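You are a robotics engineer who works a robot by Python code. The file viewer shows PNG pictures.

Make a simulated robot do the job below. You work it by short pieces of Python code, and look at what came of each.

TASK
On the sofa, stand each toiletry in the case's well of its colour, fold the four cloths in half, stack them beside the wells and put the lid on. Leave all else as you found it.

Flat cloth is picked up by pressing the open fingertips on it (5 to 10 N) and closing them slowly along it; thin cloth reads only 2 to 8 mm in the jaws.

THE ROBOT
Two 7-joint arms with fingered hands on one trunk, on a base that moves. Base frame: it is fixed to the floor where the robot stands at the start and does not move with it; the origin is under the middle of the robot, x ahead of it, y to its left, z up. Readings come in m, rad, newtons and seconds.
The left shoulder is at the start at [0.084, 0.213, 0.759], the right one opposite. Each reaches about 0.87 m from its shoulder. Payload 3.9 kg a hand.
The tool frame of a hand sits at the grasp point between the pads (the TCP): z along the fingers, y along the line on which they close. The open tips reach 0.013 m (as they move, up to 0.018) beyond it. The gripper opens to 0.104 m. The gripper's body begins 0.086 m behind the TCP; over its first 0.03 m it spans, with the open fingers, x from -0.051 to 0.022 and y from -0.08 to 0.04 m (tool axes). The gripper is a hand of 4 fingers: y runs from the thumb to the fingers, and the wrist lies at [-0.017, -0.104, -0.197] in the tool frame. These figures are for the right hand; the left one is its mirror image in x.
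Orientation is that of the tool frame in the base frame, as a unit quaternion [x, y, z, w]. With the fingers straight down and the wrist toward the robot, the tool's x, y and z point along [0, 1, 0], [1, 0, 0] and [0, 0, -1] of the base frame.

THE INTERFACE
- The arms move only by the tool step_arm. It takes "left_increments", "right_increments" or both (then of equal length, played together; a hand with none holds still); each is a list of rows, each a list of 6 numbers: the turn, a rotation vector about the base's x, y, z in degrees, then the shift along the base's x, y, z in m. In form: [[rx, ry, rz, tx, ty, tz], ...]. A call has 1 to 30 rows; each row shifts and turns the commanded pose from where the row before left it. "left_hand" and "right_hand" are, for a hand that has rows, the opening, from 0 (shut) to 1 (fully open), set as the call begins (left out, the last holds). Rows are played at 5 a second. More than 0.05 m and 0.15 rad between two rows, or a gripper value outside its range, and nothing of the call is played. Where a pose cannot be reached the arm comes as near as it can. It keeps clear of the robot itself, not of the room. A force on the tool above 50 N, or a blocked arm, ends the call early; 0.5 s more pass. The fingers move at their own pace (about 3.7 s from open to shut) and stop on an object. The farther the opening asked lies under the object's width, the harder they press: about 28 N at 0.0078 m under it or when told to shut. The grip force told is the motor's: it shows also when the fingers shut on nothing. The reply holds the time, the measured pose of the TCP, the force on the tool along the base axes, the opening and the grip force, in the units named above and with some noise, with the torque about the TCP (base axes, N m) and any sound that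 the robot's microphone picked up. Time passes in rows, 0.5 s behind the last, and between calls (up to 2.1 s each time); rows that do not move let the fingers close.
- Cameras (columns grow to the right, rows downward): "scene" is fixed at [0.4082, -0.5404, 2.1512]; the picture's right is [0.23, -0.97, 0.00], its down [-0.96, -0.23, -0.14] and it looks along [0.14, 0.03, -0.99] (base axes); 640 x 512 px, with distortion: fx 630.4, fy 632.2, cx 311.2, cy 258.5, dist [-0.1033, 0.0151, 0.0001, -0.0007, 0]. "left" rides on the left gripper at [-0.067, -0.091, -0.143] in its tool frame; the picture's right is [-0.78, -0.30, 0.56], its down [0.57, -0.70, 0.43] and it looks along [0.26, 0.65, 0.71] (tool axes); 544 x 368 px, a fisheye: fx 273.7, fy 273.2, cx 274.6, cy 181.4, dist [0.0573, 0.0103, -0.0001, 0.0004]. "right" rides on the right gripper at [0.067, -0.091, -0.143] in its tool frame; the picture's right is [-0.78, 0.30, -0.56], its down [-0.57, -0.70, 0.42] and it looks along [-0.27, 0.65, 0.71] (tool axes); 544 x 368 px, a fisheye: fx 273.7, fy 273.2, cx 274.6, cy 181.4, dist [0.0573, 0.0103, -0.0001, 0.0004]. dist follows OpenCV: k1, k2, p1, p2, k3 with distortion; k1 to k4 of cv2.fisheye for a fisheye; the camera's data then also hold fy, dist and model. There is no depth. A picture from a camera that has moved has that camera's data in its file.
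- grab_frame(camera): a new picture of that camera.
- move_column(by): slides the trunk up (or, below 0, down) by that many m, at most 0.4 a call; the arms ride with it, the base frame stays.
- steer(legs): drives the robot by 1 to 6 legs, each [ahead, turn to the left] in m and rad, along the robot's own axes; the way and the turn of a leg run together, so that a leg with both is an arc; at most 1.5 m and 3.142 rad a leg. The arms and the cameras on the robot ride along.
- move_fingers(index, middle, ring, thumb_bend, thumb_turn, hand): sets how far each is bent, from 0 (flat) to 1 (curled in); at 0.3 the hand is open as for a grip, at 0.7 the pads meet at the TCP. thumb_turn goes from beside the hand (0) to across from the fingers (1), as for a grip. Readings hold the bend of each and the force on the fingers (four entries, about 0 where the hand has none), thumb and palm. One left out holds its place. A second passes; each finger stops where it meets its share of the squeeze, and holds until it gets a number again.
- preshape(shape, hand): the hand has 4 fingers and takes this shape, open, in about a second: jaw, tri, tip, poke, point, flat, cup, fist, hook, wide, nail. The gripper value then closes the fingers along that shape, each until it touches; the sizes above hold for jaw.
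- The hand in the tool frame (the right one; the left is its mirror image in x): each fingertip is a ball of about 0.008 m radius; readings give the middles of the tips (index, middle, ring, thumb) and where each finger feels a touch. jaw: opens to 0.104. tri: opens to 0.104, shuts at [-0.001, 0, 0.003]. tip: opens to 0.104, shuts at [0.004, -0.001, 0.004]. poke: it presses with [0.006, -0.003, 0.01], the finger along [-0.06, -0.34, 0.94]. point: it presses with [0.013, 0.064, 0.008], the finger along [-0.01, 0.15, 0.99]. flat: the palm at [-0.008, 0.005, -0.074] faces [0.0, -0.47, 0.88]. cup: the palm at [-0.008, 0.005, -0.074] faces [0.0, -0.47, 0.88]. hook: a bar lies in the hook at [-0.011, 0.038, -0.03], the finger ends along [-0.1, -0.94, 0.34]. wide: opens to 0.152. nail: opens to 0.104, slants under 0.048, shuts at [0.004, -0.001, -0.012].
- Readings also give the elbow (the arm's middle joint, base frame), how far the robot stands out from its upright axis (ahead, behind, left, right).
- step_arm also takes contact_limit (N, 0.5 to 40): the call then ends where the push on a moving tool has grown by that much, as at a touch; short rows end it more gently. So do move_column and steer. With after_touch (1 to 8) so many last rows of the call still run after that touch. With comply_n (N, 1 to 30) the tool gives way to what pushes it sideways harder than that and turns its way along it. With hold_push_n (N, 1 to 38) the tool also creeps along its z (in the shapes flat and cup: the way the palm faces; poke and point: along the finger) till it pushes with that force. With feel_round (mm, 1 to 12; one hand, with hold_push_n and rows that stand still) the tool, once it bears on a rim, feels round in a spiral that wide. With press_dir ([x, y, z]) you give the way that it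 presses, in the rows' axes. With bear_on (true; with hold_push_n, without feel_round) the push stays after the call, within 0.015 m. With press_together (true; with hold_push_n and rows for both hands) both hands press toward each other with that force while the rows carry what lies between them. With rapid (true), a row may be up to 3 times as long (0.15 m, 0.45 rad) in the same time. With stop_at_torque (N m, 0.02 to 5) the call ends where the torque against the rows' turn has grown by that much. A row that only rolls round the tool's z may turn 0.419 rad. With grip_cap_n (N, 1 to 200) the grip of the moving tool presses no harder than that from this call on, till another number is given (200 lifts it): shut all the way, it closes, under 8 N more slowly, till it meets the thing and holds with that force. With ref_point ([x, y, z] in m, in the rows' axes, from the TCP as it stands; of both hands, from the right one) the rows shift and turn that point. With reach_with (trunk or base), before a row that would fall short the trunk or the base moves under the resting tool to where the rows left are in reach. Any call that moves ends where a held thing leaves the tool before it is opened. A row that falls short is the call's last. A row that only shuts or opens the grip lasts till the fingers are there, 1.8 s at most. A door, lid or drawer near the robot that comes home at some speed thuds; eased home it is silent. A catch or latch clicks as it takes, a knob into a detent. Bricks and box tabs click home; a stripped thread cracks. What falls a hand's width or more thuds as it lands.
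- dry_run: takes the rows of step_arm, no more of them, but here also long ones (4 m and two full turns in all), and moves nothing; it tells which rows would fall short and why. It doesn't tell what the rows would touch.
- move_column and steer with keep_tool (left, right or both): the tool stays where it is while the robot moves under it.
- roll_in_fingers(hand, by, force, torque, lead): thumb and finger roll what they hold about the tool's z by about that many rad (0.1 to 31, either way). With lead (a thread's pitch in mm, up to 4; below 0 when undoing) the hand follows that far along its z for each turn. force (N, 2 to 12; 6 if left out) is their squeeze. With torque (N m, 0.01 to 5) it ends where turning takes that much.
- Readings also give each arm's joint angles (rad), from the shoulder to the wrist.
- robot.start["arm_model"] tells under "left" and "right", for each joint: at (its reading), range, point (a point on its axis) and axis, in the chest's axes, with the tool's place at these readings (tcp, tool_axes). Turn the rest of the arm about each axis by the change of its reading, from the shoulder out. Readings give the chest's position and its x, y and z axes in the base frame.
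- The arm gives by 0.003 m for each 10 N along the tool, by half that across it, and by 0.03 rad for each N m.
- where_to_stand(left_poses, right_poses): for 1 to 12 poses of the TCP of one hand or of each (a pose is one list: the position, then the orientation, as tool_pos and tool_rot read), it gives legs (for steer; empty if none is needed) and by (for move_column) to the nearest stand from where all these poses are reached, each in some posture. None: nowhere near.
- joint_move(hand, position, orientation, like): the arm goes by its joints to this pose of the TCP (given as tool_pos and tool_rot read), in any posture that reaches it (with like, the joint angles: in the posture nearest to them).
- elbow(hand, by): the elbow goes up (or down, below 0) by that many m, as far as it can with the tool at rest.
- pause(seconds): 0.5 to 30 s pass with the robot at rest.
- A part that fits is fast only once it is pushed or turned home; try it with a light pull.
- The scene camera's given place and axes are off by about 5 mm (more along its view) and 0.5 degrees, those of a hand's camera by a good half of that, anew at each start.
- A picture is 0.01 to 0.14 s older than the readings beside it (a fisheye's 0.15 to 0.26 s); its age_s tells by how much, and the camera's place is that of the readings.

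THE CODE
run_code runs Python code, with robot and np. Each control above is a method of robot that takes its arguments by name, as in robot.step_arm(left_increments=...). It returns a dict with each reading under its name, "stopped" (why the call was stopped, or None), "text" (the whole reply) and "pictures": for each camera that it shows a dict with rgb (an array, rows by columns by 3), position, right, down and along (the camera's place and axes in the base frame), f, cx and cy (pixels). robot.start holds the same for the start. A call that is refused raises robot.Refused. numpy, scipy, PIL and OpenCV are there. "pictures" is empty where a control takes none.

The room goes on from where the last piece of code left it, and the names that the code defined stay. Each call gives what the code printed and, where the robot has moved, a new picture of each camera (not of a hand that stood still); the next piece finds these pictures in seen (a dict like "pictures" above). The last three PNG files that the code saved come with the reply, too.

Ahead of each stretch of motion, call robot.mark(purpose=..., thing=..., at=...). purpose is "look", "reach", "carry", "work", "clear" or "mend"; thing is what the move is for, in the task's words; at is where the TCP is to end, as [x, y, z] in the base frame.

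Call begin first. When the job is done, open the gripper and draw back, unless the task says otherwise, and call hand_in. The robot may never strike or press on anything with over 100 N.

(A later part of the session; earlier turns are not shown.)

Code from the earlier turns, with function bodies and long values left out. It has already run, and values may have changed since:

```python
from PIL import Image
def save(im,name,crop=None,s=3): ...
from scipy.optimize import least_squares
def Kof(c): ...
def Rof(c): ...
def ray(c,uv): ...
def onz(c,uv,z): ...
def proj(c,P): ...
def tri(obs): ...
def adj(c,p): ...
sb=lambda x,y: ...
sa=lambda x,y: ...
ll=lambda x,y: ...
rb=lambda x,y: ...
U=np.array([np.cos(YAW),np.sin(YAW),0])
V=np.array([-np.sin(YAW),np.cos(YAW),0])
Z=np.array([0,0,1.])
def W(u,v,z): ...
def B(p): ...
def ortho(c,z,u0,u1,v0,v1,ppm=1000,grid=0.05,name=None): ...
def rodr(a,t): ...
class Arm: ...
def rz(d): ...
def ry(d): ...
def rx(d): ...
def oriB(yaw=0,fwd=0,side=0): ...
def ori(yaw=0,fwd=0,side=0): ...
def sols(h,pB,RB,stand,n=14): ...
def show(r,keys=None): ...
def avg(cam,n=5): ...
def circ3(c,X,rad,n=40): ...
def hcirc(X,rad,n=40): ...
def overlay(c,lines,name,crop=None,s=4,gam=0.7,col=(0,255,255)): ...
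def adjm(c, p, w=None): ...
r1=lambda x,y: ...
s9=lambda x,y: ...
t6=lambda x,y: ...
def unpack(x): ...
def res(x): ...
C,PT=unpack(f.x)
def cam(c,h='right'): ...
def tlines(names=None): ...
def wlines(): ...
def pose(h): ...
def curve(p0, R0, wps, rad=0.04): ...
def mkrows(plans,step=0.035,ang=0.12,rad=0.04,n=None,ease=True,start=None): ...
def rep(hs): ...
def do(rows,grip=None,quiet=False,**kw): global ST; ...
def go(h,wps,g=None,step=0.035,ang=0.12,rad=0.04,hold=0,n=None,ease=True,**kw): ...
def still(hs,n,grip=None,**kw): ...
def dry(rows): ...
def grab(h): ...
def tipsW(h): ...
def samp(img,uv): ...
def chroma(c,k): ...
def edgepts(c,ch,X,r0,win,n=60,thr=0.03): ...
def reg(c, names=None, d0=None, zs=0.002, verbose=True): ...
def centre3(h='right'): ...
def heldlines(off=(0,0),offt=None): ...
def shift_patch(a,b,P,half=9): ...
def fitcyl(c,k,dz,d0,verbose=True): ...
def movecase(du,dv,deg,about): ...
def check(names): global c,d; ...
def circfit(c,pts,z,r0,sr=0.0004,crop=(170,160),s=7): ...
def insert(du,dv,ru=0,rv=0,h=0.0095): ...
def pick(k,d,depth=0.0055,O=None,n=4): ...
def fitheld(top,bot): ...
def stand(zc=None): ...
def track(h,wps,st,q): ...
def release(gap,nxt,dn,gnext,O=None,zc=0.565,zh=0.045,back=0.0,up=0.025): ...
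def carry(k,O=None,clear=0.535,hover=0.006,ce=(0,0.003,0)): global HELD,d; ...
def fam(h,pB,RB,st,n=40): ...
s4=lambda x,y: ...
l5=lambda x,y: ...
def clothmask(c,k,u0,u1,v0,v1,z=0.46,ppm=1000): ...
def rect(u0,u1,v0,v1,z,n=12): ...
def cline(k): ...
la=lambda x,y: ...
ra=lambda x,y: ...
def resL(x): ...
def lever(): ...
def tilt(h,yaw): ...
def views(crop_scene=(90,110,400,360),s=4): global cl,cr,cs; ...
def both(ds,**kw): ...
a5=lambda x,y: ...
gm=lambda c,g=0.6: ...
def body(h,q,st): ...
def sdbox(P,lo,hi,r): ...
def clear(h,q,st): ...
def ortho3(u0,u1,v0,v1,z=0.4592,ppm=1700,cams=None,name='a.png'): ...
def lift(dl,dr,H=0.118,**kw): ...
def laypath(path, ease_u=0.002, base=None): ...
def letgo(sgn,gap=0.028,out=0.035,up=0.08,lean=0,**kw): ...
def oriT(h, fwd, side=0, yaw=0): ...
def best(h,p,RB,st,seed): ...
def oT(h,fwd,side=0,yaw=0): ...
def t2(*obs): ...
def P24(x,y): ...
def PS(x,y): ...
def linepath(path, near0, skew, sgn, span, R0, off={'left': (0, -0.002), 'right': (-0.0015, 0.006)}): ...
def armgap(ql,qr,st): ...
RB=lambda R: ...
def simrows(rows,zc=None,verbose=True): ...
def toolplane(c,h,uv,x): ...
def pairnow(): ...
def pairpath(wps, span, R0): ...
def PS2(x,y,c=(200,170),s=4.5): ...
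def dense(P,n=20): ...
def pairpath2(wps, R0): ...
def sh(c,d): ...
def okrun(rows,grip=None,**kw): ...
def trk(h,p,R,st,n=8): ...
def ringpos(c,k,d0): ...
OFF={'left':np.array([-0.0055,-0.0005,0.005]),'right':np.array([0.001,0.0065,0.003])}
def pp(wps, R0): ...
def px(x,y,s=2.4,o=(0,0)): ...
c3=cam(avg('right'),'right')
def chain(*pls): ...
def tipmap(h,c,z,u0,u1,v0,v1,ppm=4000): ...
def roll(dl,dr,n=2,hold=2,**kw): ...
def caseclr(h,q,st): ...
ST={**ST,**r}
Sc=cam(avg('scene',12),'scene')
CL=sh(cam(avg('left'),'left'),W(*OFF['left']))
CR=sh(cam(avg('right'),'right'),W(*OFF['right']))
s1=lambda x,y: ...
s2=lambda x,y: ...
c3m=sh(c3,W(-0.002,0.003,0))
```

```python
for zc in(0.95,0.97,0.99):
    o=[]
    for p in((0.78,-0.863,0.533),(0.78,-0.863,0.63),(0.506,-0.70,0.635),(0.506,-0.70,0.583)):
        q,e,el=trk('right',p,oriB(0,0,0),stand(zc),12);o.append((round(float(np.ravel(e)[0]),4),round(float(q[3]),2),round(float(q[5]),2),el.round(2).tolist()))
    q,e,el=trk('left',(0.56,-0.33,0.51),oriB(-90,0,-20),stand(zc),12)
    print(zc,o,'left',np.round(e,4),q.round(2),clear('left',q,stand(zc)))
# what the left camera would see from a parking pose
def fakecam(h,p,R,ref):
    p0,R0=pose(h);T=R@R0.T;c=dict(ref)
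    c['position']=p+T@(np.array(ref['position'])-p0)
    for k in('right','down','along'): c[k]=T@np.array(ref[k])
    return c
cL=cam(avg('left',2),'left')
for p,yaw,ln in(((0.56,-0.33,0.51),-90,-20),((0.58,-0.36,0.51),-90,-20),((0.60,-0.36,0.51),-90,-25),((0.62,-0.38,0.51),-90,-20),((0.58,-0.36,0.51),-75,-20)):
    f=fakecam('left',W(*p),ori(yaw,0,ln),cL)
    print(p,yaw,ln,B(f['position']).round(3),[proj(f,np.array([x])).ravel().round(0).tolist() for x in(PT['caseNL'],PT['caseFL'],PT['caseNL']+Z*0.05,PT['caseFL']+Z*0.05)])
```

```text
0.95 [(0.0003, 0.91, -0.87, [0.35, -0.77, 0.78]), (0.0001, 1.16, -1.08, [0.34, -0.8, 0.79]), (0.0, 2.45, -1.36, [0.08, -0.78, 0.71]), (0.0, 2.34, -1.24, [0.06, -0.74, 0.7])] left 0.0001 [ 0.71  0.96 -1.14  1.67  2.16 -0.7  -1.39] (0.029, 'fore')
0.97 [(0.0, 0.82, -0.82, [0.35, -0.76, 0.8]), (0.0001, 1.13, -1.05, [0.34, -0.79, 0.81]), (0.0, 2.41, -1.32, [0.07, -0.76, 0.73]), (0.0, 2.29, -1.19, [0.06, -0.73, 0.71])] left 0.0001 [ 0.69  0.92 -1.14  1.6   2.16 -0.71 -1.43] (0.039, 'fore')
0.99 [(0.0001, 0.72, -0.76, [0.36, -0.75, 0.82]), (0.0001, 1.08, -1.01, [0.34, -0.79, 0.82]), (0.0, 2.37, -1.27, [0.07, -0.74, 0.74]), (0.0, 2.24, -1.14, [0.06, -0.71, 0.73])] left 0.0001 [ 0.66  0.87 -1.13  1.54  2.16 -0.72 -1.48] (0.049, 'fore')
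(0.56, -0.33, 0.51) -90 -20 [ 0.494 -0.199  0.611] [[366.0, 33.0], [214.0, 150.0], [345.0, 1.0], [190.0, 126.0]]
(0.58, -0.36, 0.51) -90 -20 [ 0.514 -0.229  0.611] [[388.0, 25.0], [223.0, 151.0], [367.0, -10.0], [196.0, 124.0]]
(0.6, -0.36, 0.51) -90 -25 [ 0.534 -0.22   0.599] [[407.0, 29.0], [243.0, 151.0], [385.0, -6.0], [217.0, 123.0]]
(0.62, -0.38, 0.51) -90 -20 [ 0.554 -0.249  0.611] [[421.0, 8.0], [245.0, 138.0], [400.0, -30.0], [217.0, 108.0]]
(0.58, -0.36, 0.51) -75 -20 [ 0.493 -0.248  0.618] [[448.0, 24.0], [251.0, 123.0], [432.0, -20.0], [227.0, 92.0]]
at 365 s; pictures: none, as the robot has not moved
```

```python
st=stand(0.97)
for p,yaw,ln in(((0.56,-0.36,0.515),-72,-25),((0.56,-0.38,0.515),-70,-28),((0.54,-0.38,0.515),-65,-28),((0.58,-0.38,0.515),-75,-30),((0.54,-0.36,0.515),-65,-25)):
    f=fakecam('left',W(*p),ori(yaw,0,ln),cL);q,e,el=trk('left',p,oriB(yaw,0,ln),st,12)
    print(p,yaw,ln,B(f['position']).round(3),[proj(f,np.array([x])).ravel().round(0).tolist() for x in(PT['caseNL'],PT['caseFL'],PT['caseNL']+Z*0.035,PT['caseFL']+Z*0.035)],np.round(e,4),clear('left',q,st),q.round(2))
```

```text
(0.56, -0.36, 0.515) -72 -25 [ 0.47  -0.243  0.615] [[450.0, 50.0], [254.0, 137.0], [440.0, 20.0], [239.0, 116.0]] 0.0002 (0.031, 'fore') [ 0.61  0.92 -1.13  1.71  2.08 -0.45 -1.13]
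(0.56, -0.38, 0.515) -70 -28 [ 0.468 -0.261  0.61 ] [[467.0, 64.0], [257.0, 147.0], [457.0, 31.0], [243.0, 124.0]] 0.0002 (0.026, 'fore') [ 0.57  0.87 -1.09  1.69  2.08 -0.43 -1.12]
(0.54, -0.38, 0.515) -65 -28 [ 0.443 -0.268  0.614] [[467.0, 75.0], [254.0, 144.0], [459.0, 41.0], [241.0, 121.0]] 0.0001 (0.03, 'fore') [ 0.56  0.93 -1.16  1.81  1.97 -0.29 -0.94]
(0.58, -0.38, 0.515) -75 -30 [ 0.493 -0.251  0.602] [[466.0, 58.0], [264.0, 153.0], [455.0, 27.0], [249.0, 130.0]] 0.0001 (0.025, 'fore') [ 0.56  0.78 -0.99  1.54  2.17 -0.6  -1.31]
(0.54, -0.36, 0.515) -65 -25 [ 0.443 -0.253  0.619] [[460.0, 61.0], [256.0, 131.0], [451.0, 29.0], [242.0, 109.0]] 0.0002 (0.036, 'fore') [ 0.62  1.   -1.23  1.84  1.94 -0.26 -0.88]
at 365 s; pictures: none, as the robot has not moved
```

```python
robot.mark(purpose='clear',thing='green cloth',at=W(0.439,-0.657,0.59).tolist())
r=robot.move_column(by=0.06);ST={**ST,**r};print(r['stopped'],ST['chest position'])
OLp=ori(-68,0,-17);O00=ori(0.3,0,0)
pl={'left':[(W(0.565,-0.56,0.60),ori(-98,4,2)),(W(0.55,-0.45,0.585),ori(-82,1,-8)),(W(0.54,-0.375,0.52),OLp)],
    'right':[(W(0.46,-0.69,0.615),ori(68,-9,4)),(W(0.62,-0.79,0.635),ori(28,-3,1)),(W(0.778,-0.862,0.592),O00)]}
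rows=mkrows(pl,step=0.036,ang=0.13,rad=0.05)
print(len(rows['left']));simrows(rows)
print(robot.dry_run(left_increments=rows['left'],right_increments=rows['right'])['text'])
```

```text
None [0.1267, -0.3913, 0.9705]
15
max err 0.0001 left clr (0.064, 'fore') right clr (0.112, 'hand') gap ((0.036, ('hand', 'hand')), 0) q end [ 0.88  0.99 -1.61  1.9   1.12 -0.1  -0.01] [ 0.56  0.68 -0.15  1.05  0.74 -0.97 -0.06]
every row is in reach
left fingertips at the last pose, as now bent (base frame): [[0.578, -0.333, 0.523], [0.595, -0.324, 0.521], [0.599, -0.278, 0.568], [0.569, -0.3, 0.513]]
right fingertips at the last pose, as now bent (base frame): [[0.883, -0.763, 0.589], [0.885, -0.782, 0.589], [0.863, -0.803, 0.647], [0.847, -0.775, 0.59]]
at 366 s; pictures: scene, right, left
```

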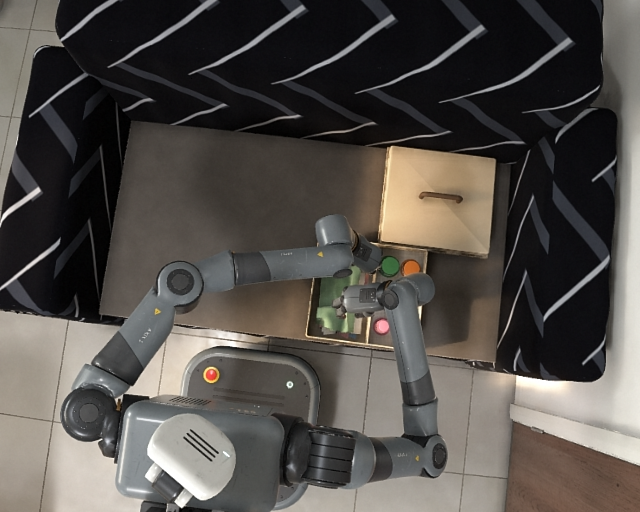

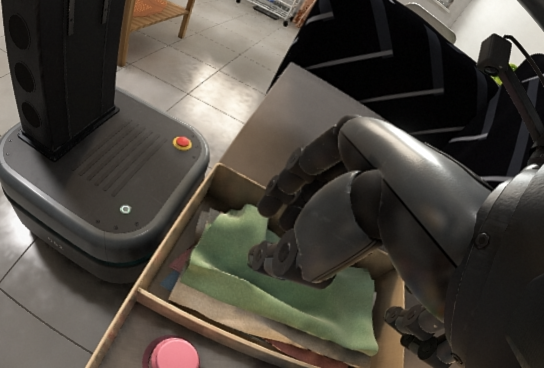

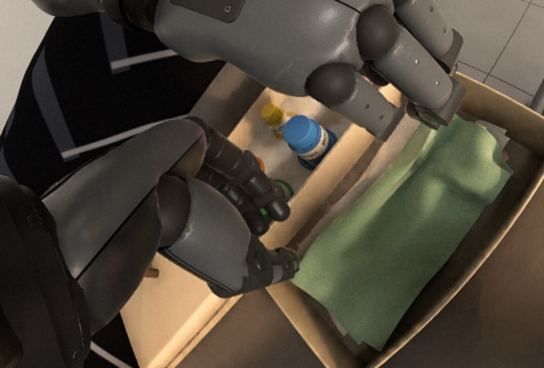

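```python
CL2=sh(cam(avg('left'),'left'),W(*OFF['left']));CR2=sh(cam(avg('right'),'right'),W(*OFF['right']))
OLp=ori(-73,2,-13)
pl['left']=[(W(0.565,-0.56,0.60),ori(-98,4,2)),(W(0.555,-0.45,0.585),ori(-85,3,-6)),(W(0.55,-0.37,0.515),OLp)]
rows=mkrows(pl,step=0.036,ang=0.13,rad=0.05);simrows(rows)
robot.mark(purpose='reach',thing='lid',at=W(0.778,-0.862,0.592).tolist())
r=okrun(rows,{'left':0.31,'right':0.42})
Sc=cam(avg('scene',12),'scene');cL=cam(avg('left'),'left');cR=cam(avg('right'),'right')
overlay(cL,[],'a.png',None,2.4,0.6);overlay(cR,[],'b.png',None,2.4,0.7)
ortho3(0.36,0.66,-0.87,-0.54,z=0.492,ppm=2600,cams=(Sc,),name='c.png')
```

```text
max err 0.0003 left clr (0.077, 'fore') right clr (0.112, 'hand') gap ((0.036, ('hand', 'hand')), 0) q end [ 0.96  0.97 -1.67  1.87  1.19 -0.12 -0.12] [ 0.56  0.68 -0.15  1.05  0.74 -0.97 -0.06]
t 369.8 stopped None ["left joints allow a turn about the tool's z of: [0.0, -2.269]", "right joints allow a turn about the tool's z of: [1.571, -0.524]"]
  left B [ 0.5498 -0.3695  0.5159] F [-0.4, 0.1, 0.0] gap 0.0316 grip 0.0 ff [0.0, 0.0, 0.0, 0.0, 0.0, 0.0] q [0.969, 0.974, -1.672, 1.876, 1.234, -0.124, -0.162] elb [0.37 0.01 0.89]
  right B [ 0.7779 -0.8621  0.5927] F [-0.2, 0.3, -0.9] gap 0.0408 grip 0.1 ff [0.0, 0.1, 0.0, 0.0, 0.1, 0.1] q [0.567, 0.682, -0.155, 1.044, 0.752, -0.97, -0.07] elb [ 0.34 -0.78  0.8 ]
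at 370 s; pictures: scene, right, left, a.png, b.png, c.png
```

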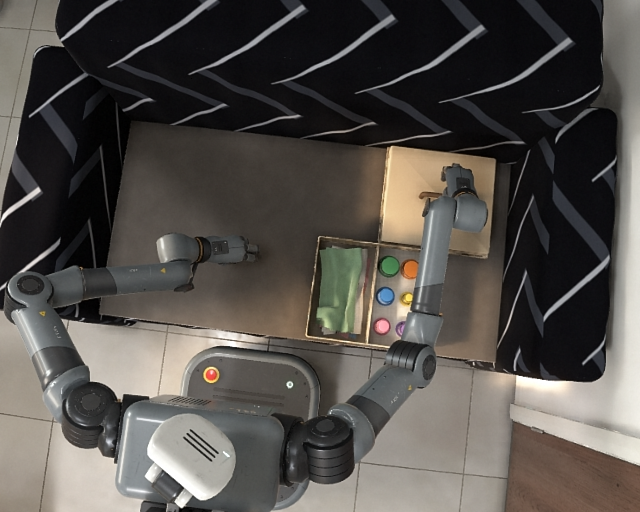

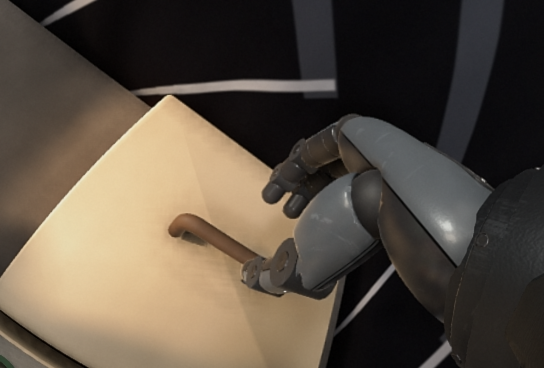

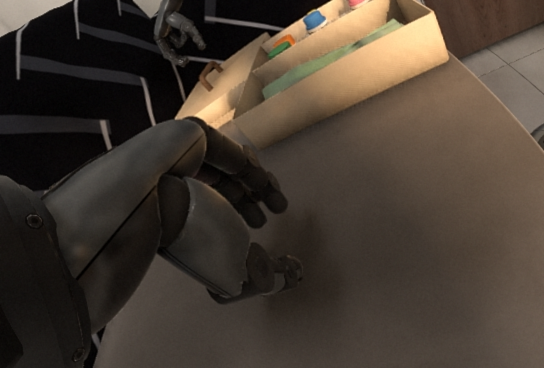

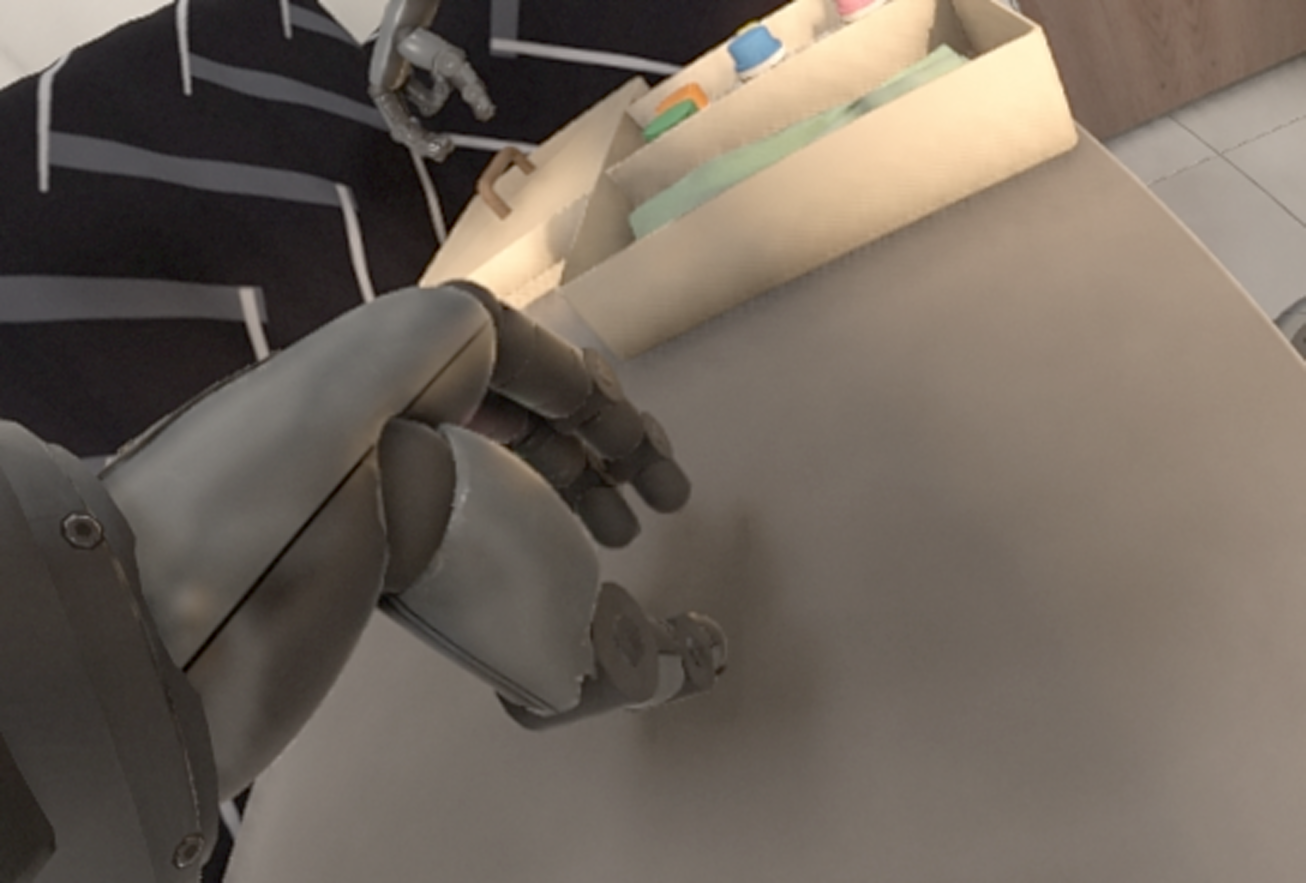

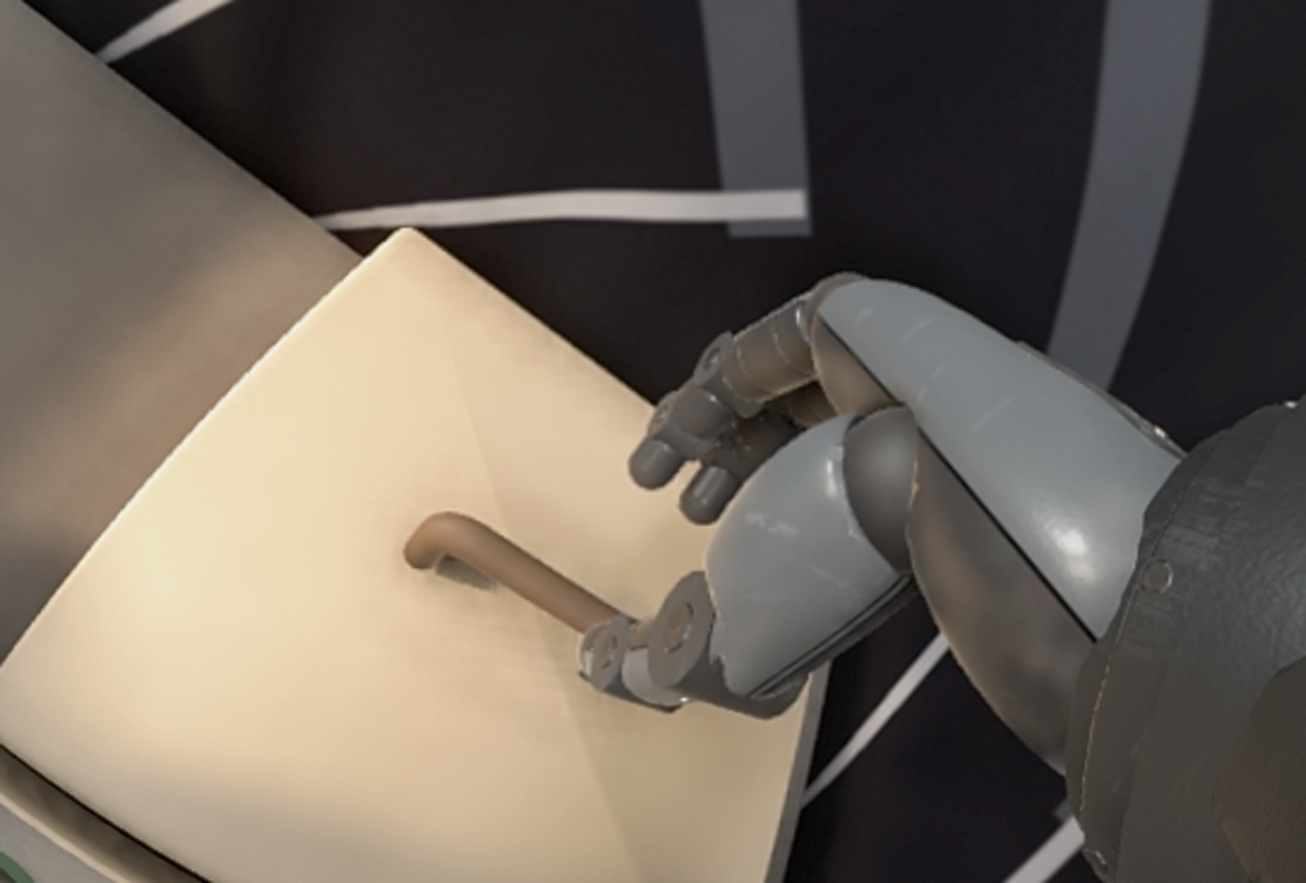

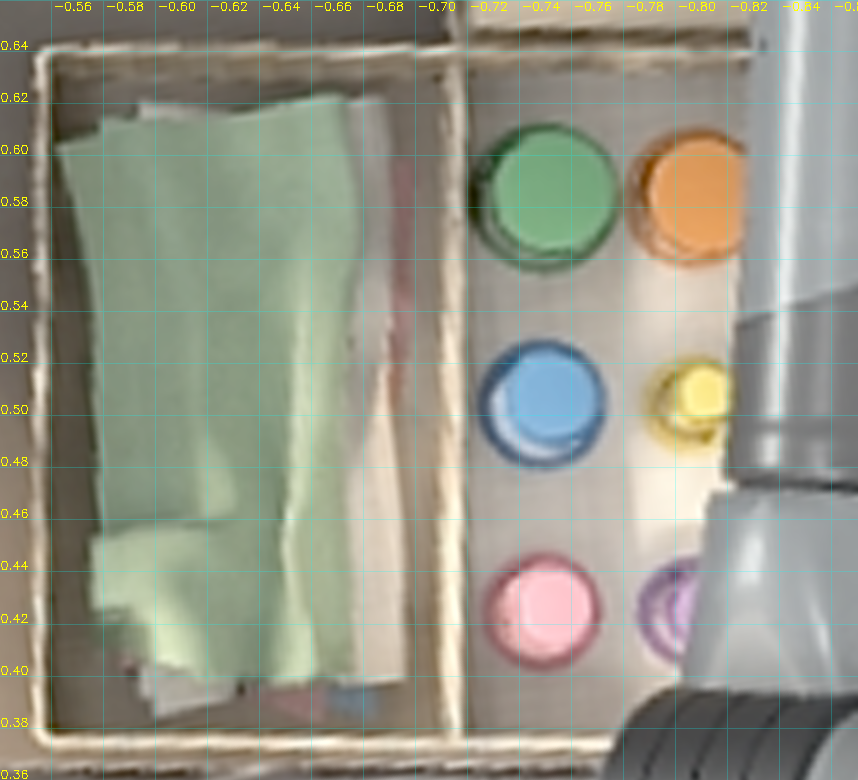

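```python
from scipy.ndimage import map_coordinates,gaussian_filter1d
def gray(c): return c['rgb'].astype(float).mean(2)
def edgeoff(c,P,n,win=0.006,sign=-1,G=None,step=0.0002):
    # P: (k,3) base points, n: base direction; offset of the strongest edge (sign=-1: bright->dark along n)
    G=gray(c) if G is None else G;s=np.arange(-win,win+1e-9,step);out=[]
    for p in P:
        uv=proj(c,p+s[:,None]*n).reshape(-1,2)
        if uv.min()<1 or uv[:,0].max()>G.shape[1]-2 or uv[:,1].max()>G.shape[0]-2: out.append((np.nan,0));continue
        g=map_coordinates(G,[uv[:,1],uv[:,0]],order=3,mode='nearest');d=sign*gaussian_filter1d(g,2,order=1,mode='nearest');i=int(np.argmax(d));out.append((s[i],d[i]))
    return np.array(out)
def rect(cu,cv,z,yaw,du,dv):
    a=np.radians(yaw);eu=np.array([np.cos(a),np.sin(a),0]);ev=np.array([-np.sin(a),np.cos(a),0]);c0=np.array([cu,cv,z])
    return np.array([W(*(c0+su*du/2*eu+sv*dv/2*ev)) for su,sv in((1,1),(-1,1),(-1,-1),(1,-1),(1,1))])
def bar(cu,cv,z,r=0.006,h=0.05):
    return [np.linspace(W(cu,cv+h,z),W(cu,cv-h,z),20),np.linspace(W(cu,cv+h,z),W(cu,cv+h,z-0.031),5)]
L0=rect(0.7796,-0.864,0.505,0.35,0.263,0.2875)
overlay(cR,[dense(L0)]+bar(0.7796,-0.864,0.537),'b.png',None,2.4,0.7)
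Image.fromarray(ortho(gm(cR),0.505,0.62,0.93,-1.03,-0.69,2800,0.02)).save('a.png')
```

```text
at 370 s; pictures: b.png, a.png
```

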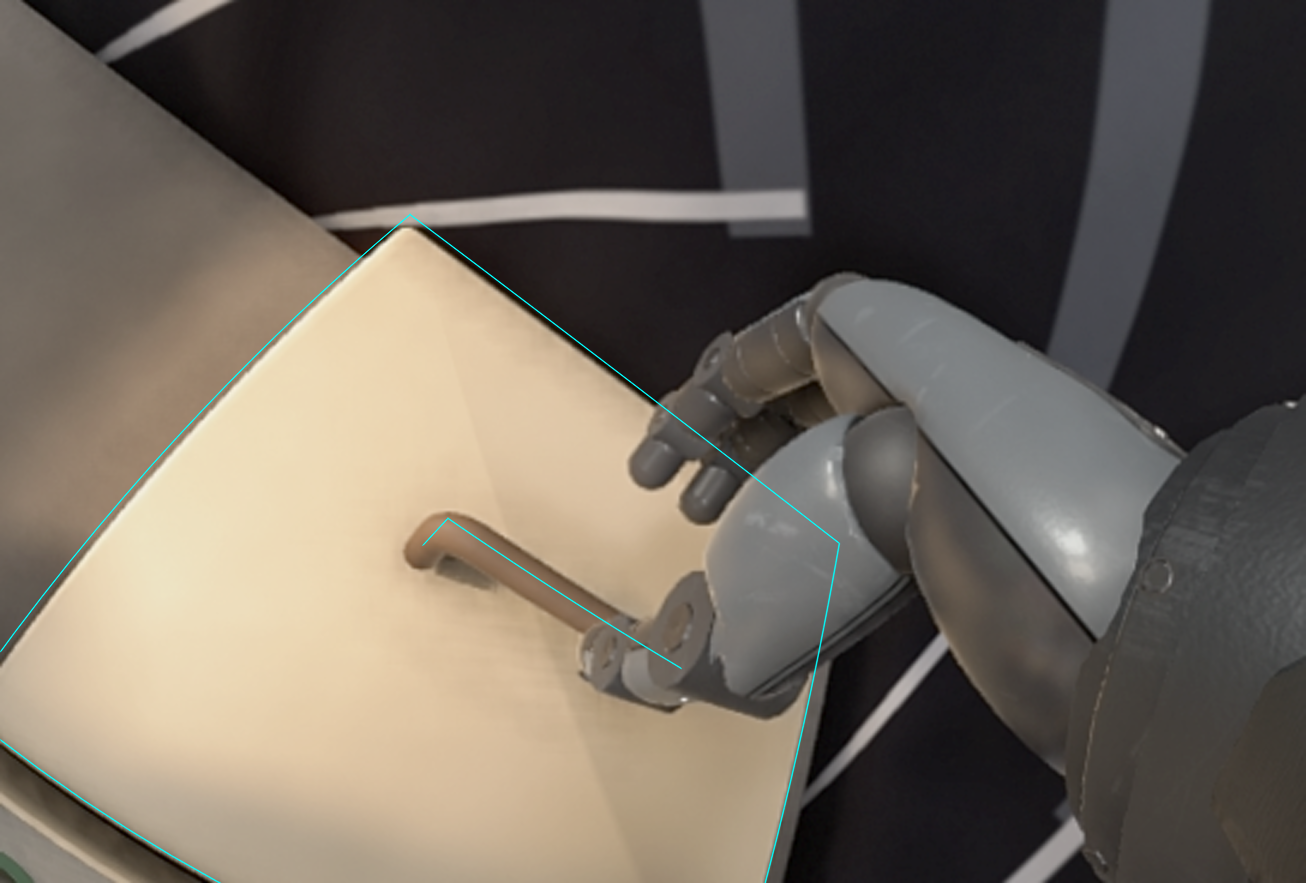

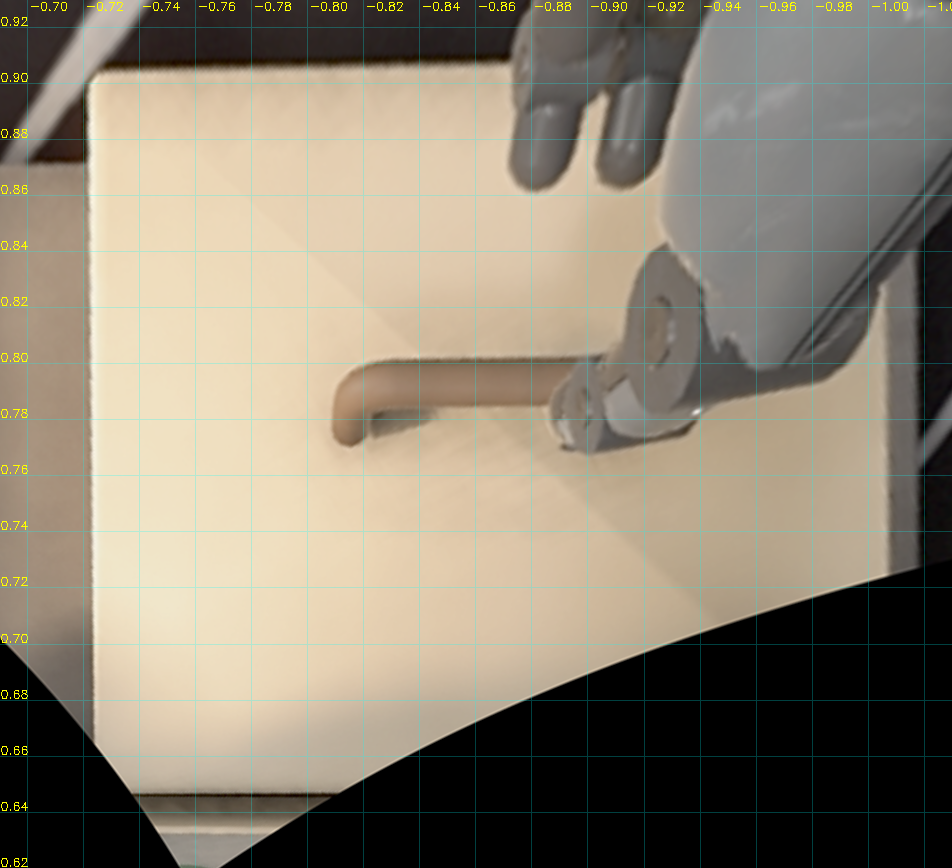

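```python
cR1=cR;Sc_case=Sc;cL_case=cL
robot.mark(purpose='reach',thing='lid',at=W(0.7775,-0.865,0.5415).tolist())
rows=mkrows({'right':[(W(0.7775,-0.865,0.5415),O00)]},step=0.016)
r=okrun(rows,{'right':0.36})
cR=cam(avg('right'),'right');cL=cam(avg('left',8),'left')
print([B(t).round(4) for t in tipsW('right')])
overlay(cR,bar(0.7775,-0.8655,0.539),'b.png',None,2.4,0.7)
overlay(cL,[],'a.png',(150,20,270,120),9,0.6)
Image.fromarray(np.concatenate([ortho(gm(c),0.539,0.73,0.83,-0.93,-0.79,5000,0.01) for c in(cR1,cR)],1)).save('c.png')
```

```text
t 371.3 stopped None ["right joints allow a turn about the tool's z of: [1.396, -0.349]"]
  right B [ 0.7772 -0.8655  0.5413] F [-0.2, 0.1, -0.7] gap 0.037 grip 0.1 ff [0.0, 0.0, 0.0, 0.0, 0.0, 0.0] q [0.592, 0.63, -0.188, 0.878, 0.754, -0.838, -0.131] elb [ 0.34 -0.77  0.8 ]
[array([ 0.8047, -0.8569,  0.5373]), array([ 0.8037, -0.8763,  0.5374]), array([ 0.7708, -0.8948,  0.5955]), array([ 0.7499, -0.8659,  0.5382])]
at 371 s; pictures: scene, right, b.png, a.png, c.png
```

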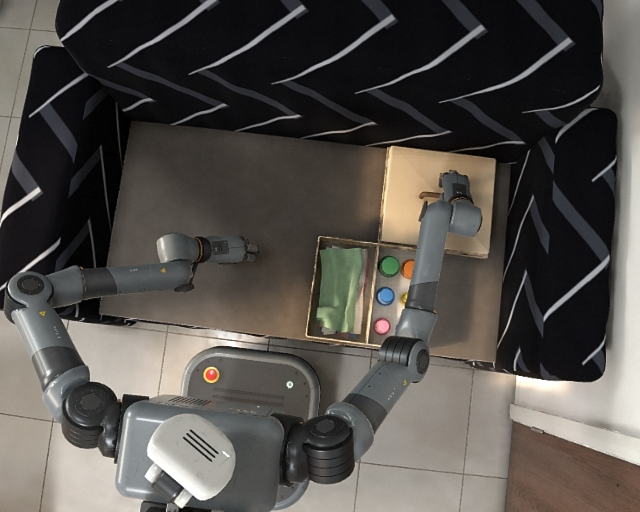

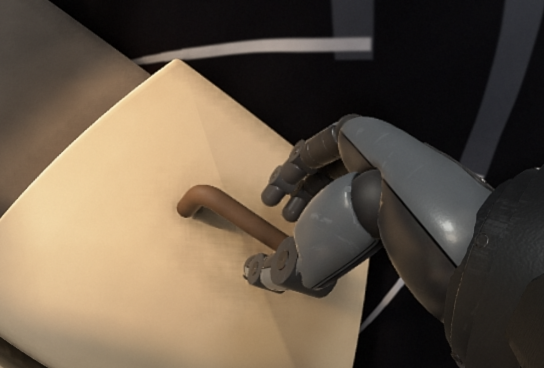

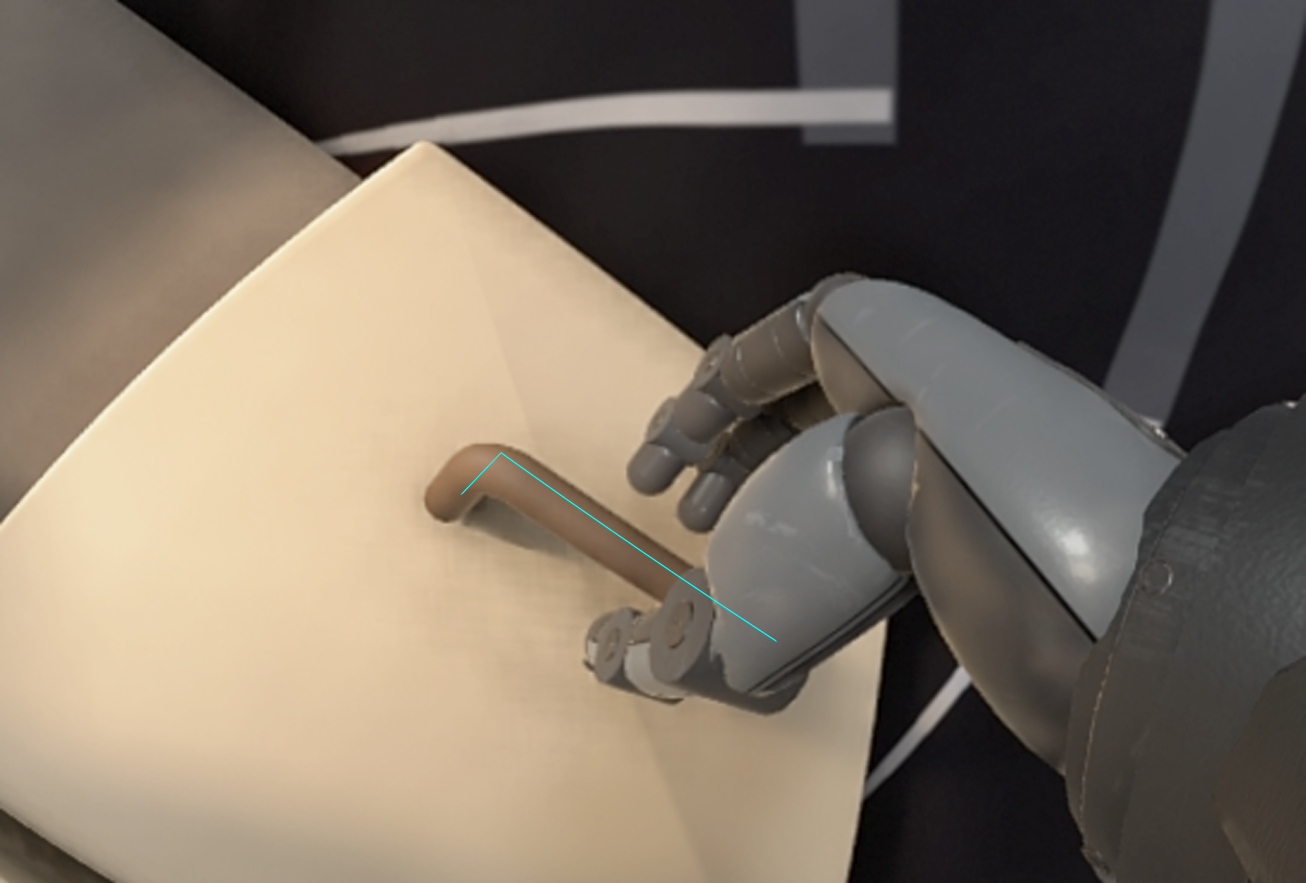

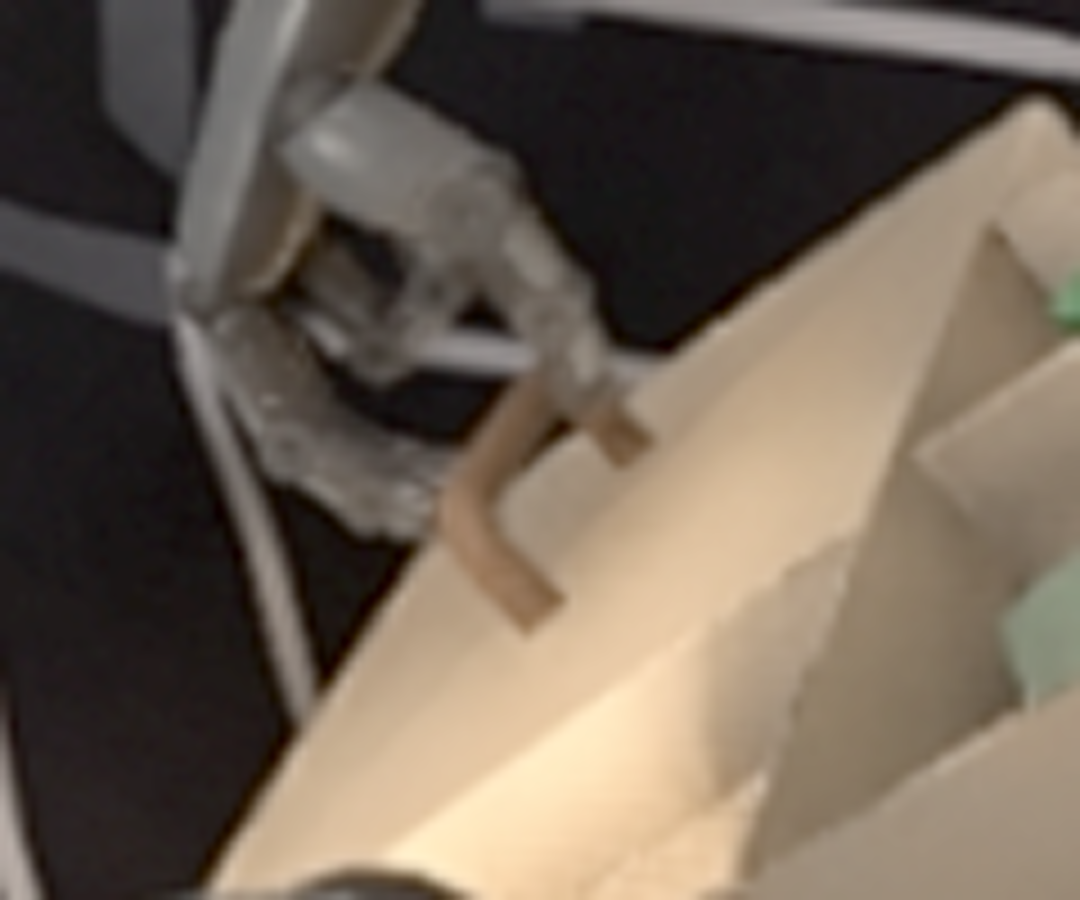

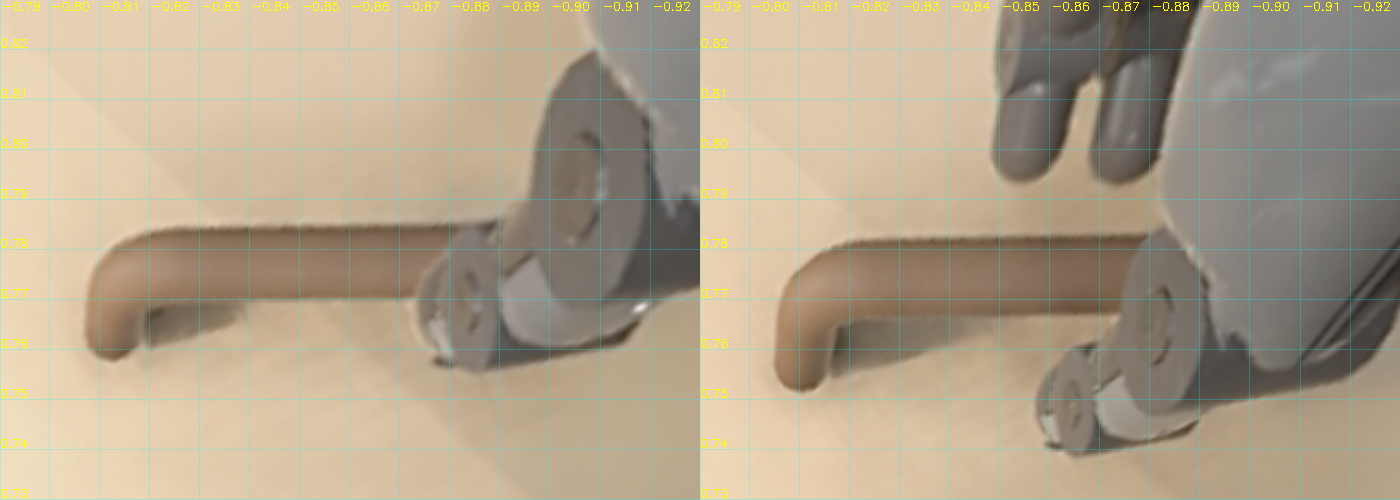

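```python
def edgepix(c,A,Bp,n,k=25,win=0.008,sign=-1,minG=0.6):
    P=np.linspace(A,Bp,k);o=edgeoff(c,P,n,win,sign);ok=np.isfinite(o[:,0])&(o[:,1]>minG)
    return proj(c,P[ok]+o[ok,:1]*n).reshape(-1,2)
def lidedges(c,cu,cv,z,spans):
    E={}
    for k,(a,b) in spans.items():
        if k=='L': A,Bp,n=W(cu+a,cv+0.143,z),W(cu+b,cv+0.143,z),V
        if k=='R': A,Bp,n=W(cu+a,cv-0.143,z),W(cu+b,cv-0.143,z),-V
        if k=='F': A,Bp,n=W(cu+0.131,cv+a,z),W(cu+0.131,cv+b,z),U
        if k=='N': A,Bp,n=W(cu-0.131,cv+a,z),W(cu-0.131,cv+b,z),-U
        E[k]=edgepix(c,A,Bp,n)
    return E
def fitlid(obs,x0,dims=(0.262,0.286),free=(0,1,2,3,4,5),fitdu=True):
    x0=np.array(list(x0)+[dims[0]],float);free=list(free)+([6] if fitdu else [])
    def rs(y,flat=True):
        x=x0.copy();x[free]=y;Rl=rz(6.2+x[3])@ry(x[4])@rx(x[5]);p=W(*x[:3]);o={}
        for i,(c,E) in enumerate(obs):
            for k,e in E.items():
                if len(e)==0: continue
                d=ray(c,e)@Rl;c0=(np.array(c['position'])-p)@Rl;q=c0+d*(-c0[2]/d[:,2])[:,None]
                o[(i,k)]={'L':q[:,1]-dims[1]/2,'R':-q[:,1]-dims[1]/2,'F':q[:,0]-x[6]/2,'N':-q[:,0]-x[6]/2}[k]
        return np.concatenate(list(o.values()))/0.0003 if flat else o
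    f=least_squares(rs,x0[free],loss='cauchy',x_scale=np.array([1e-3,1e-3,1e-3,.3,.3,.3,1e-3])[free]);x=x0.copy();x[free]=f.x
    print(x.round(4),{k:(len(v),round(float(np.median(np.abs(v)))*1000,2)) for k,v in rs(f.x,False).items()})
    return x
for c,sp in((cR1,dict(L=(-0.10,0.12),R=(-0.045,0.04),F=(0.0,0.135),N=(0.06,0.125))),(cR,dict(L=(-0.07,0.12),R=(-0.02,0.06),F=(-0.005,0.135),N=(0.06,0.12)))):
    E=lidedges(c,0.777,-0.865,0.504,sp)
    for fr in((0,1,2,3),(0,1,2,3,4,5)):
        x=fitlid([(c,E)],(0.777,-0.865,0.504,0.3,0,0),free=fr,fitdu=len(fr)==4)
        Rl=rz(6.2+x[3])@ry(x[4])@rx(x[5]);p=W(*x[:3])
        # bar silhouette, both sides
        hs=[]
        for sg in(1,-1):
            e=edgepix(c,W(0.776+sg*0.007,-0.83,0.539),W(0.776+sg*0.007,-0.862,0.539),U*sg,12,0.005,+1)
            d=ray(c,e)@Rl;c0=(np.array(c['position'])-p)@Rl;hs.append(np.median(c0[2]+d[:,2]*(-c0[0]/d[:,0])))
        print('   bar over top',np.round(hs,4),round(np.mean(hs),4),'told z',round(x[2]+np.mean(hs),4))
```

```text
[ 0.7776 -0.8652  0.5035  0.5802  0.      0.      0.2603] {(0, 'L'): (24, 0.08), (0, 'R'): (25, 0.14), (0, 'F'): (25, 0.22), (0, 'N'): (19, 0.12)}
   bar over top [0.05   0.0179] 0.034 told z 0.5374
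[ 0.7781 -0.8645  0.5028  0.5231  0.0583 -0.5644  0.262 ] {(0, 'L'): (24, 0.09), (0, 'R'): (25, 0.14), (0, 'F'): (25, 0.18), (0, 'N'): (19, 0.08)}
   bar over top [0.0498 0.0174] 0.0336 told z 0.5364
[ 0.7745 -0.8635  0.5036  0.7224  0.      0.      0.2594] {(0, 'L'): (25, 0.1), (0, 'R'): (25, 0.14), (0, 'F'): (25, 0.4), (0, 'N'): (6, 0.05)}
   bar over top [0.0477 0.0223] 0.035 told z 0.5386
[ 0.7753 -0.8625  0.503   0.6157  0.2307 -0.6158  0.262 ] {(0, 'L'): (25, 0.07), (0, 'R'): (25, 0.11), (0, 'F'): (25, 0.11), (0, 'N'): (6, 0.07)}
   bar over top [0.0469 0.0213] 0.0341 told z 0.5371
at 371 s; pictures: none, as the robot has not moved
```

```python
F0=np.array(ST['right_force']);T0=np.array(ST['right_ft_torque'])
robot.mark(purpose='reach',thing='lid',at=W(0.7757,-0.8635,0.540).tolist())
d=W(0.7757,-0.8635,0.5400)-pose('right')[0]
r=do({'right':[[0,0,0,*(d/2)]]*2+[[0]*6]*6},{'right':0},grip_cap_n=25)
print(ST['right_ft_torque'],[B(t).round(4) for t in tipsW('right')],[k for k in r if 'touch' in k])
print([l for l in r['text'].split('\n') if 'touch' in l])
views((330,120,520,300),6)
```

```text
t 373.9 stopped None ["right joints allow a turn about the tool's z of: [1.396, -0.349]"]
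  right B [ 0.7758 -0.863   0.54  ] F [0.0, -0.1, -1.6] gap 0.0065 grip 25.3 ff [12.9, 12.0, 0.1, 0.0, 24.5, 0.0] q [0.581, 0.628, -0.188, 0.897, 0.745, -0.84, -0.12] elb [ 0.34 -0.77  0.79]
[0.03, -0.06, -0.01] [array([ 0.7869, -0.8549,  0.5361]), array([ 0.7865, -0.8744,  0.535 ]), array([ 0.7707, -0.8933,  0.6041]), array([ 0.7634, -0.8633,  0.5368])] ['right_touch']
['right_touch: [[0.0076, 0.0078, 0.0019], [-0.0116, 0.0071, 0.0021], -, [-0.0005, -0.0073, 0.0018]]']
at 374 s; pictures: scene, right, a.png, b.png, c.png
```

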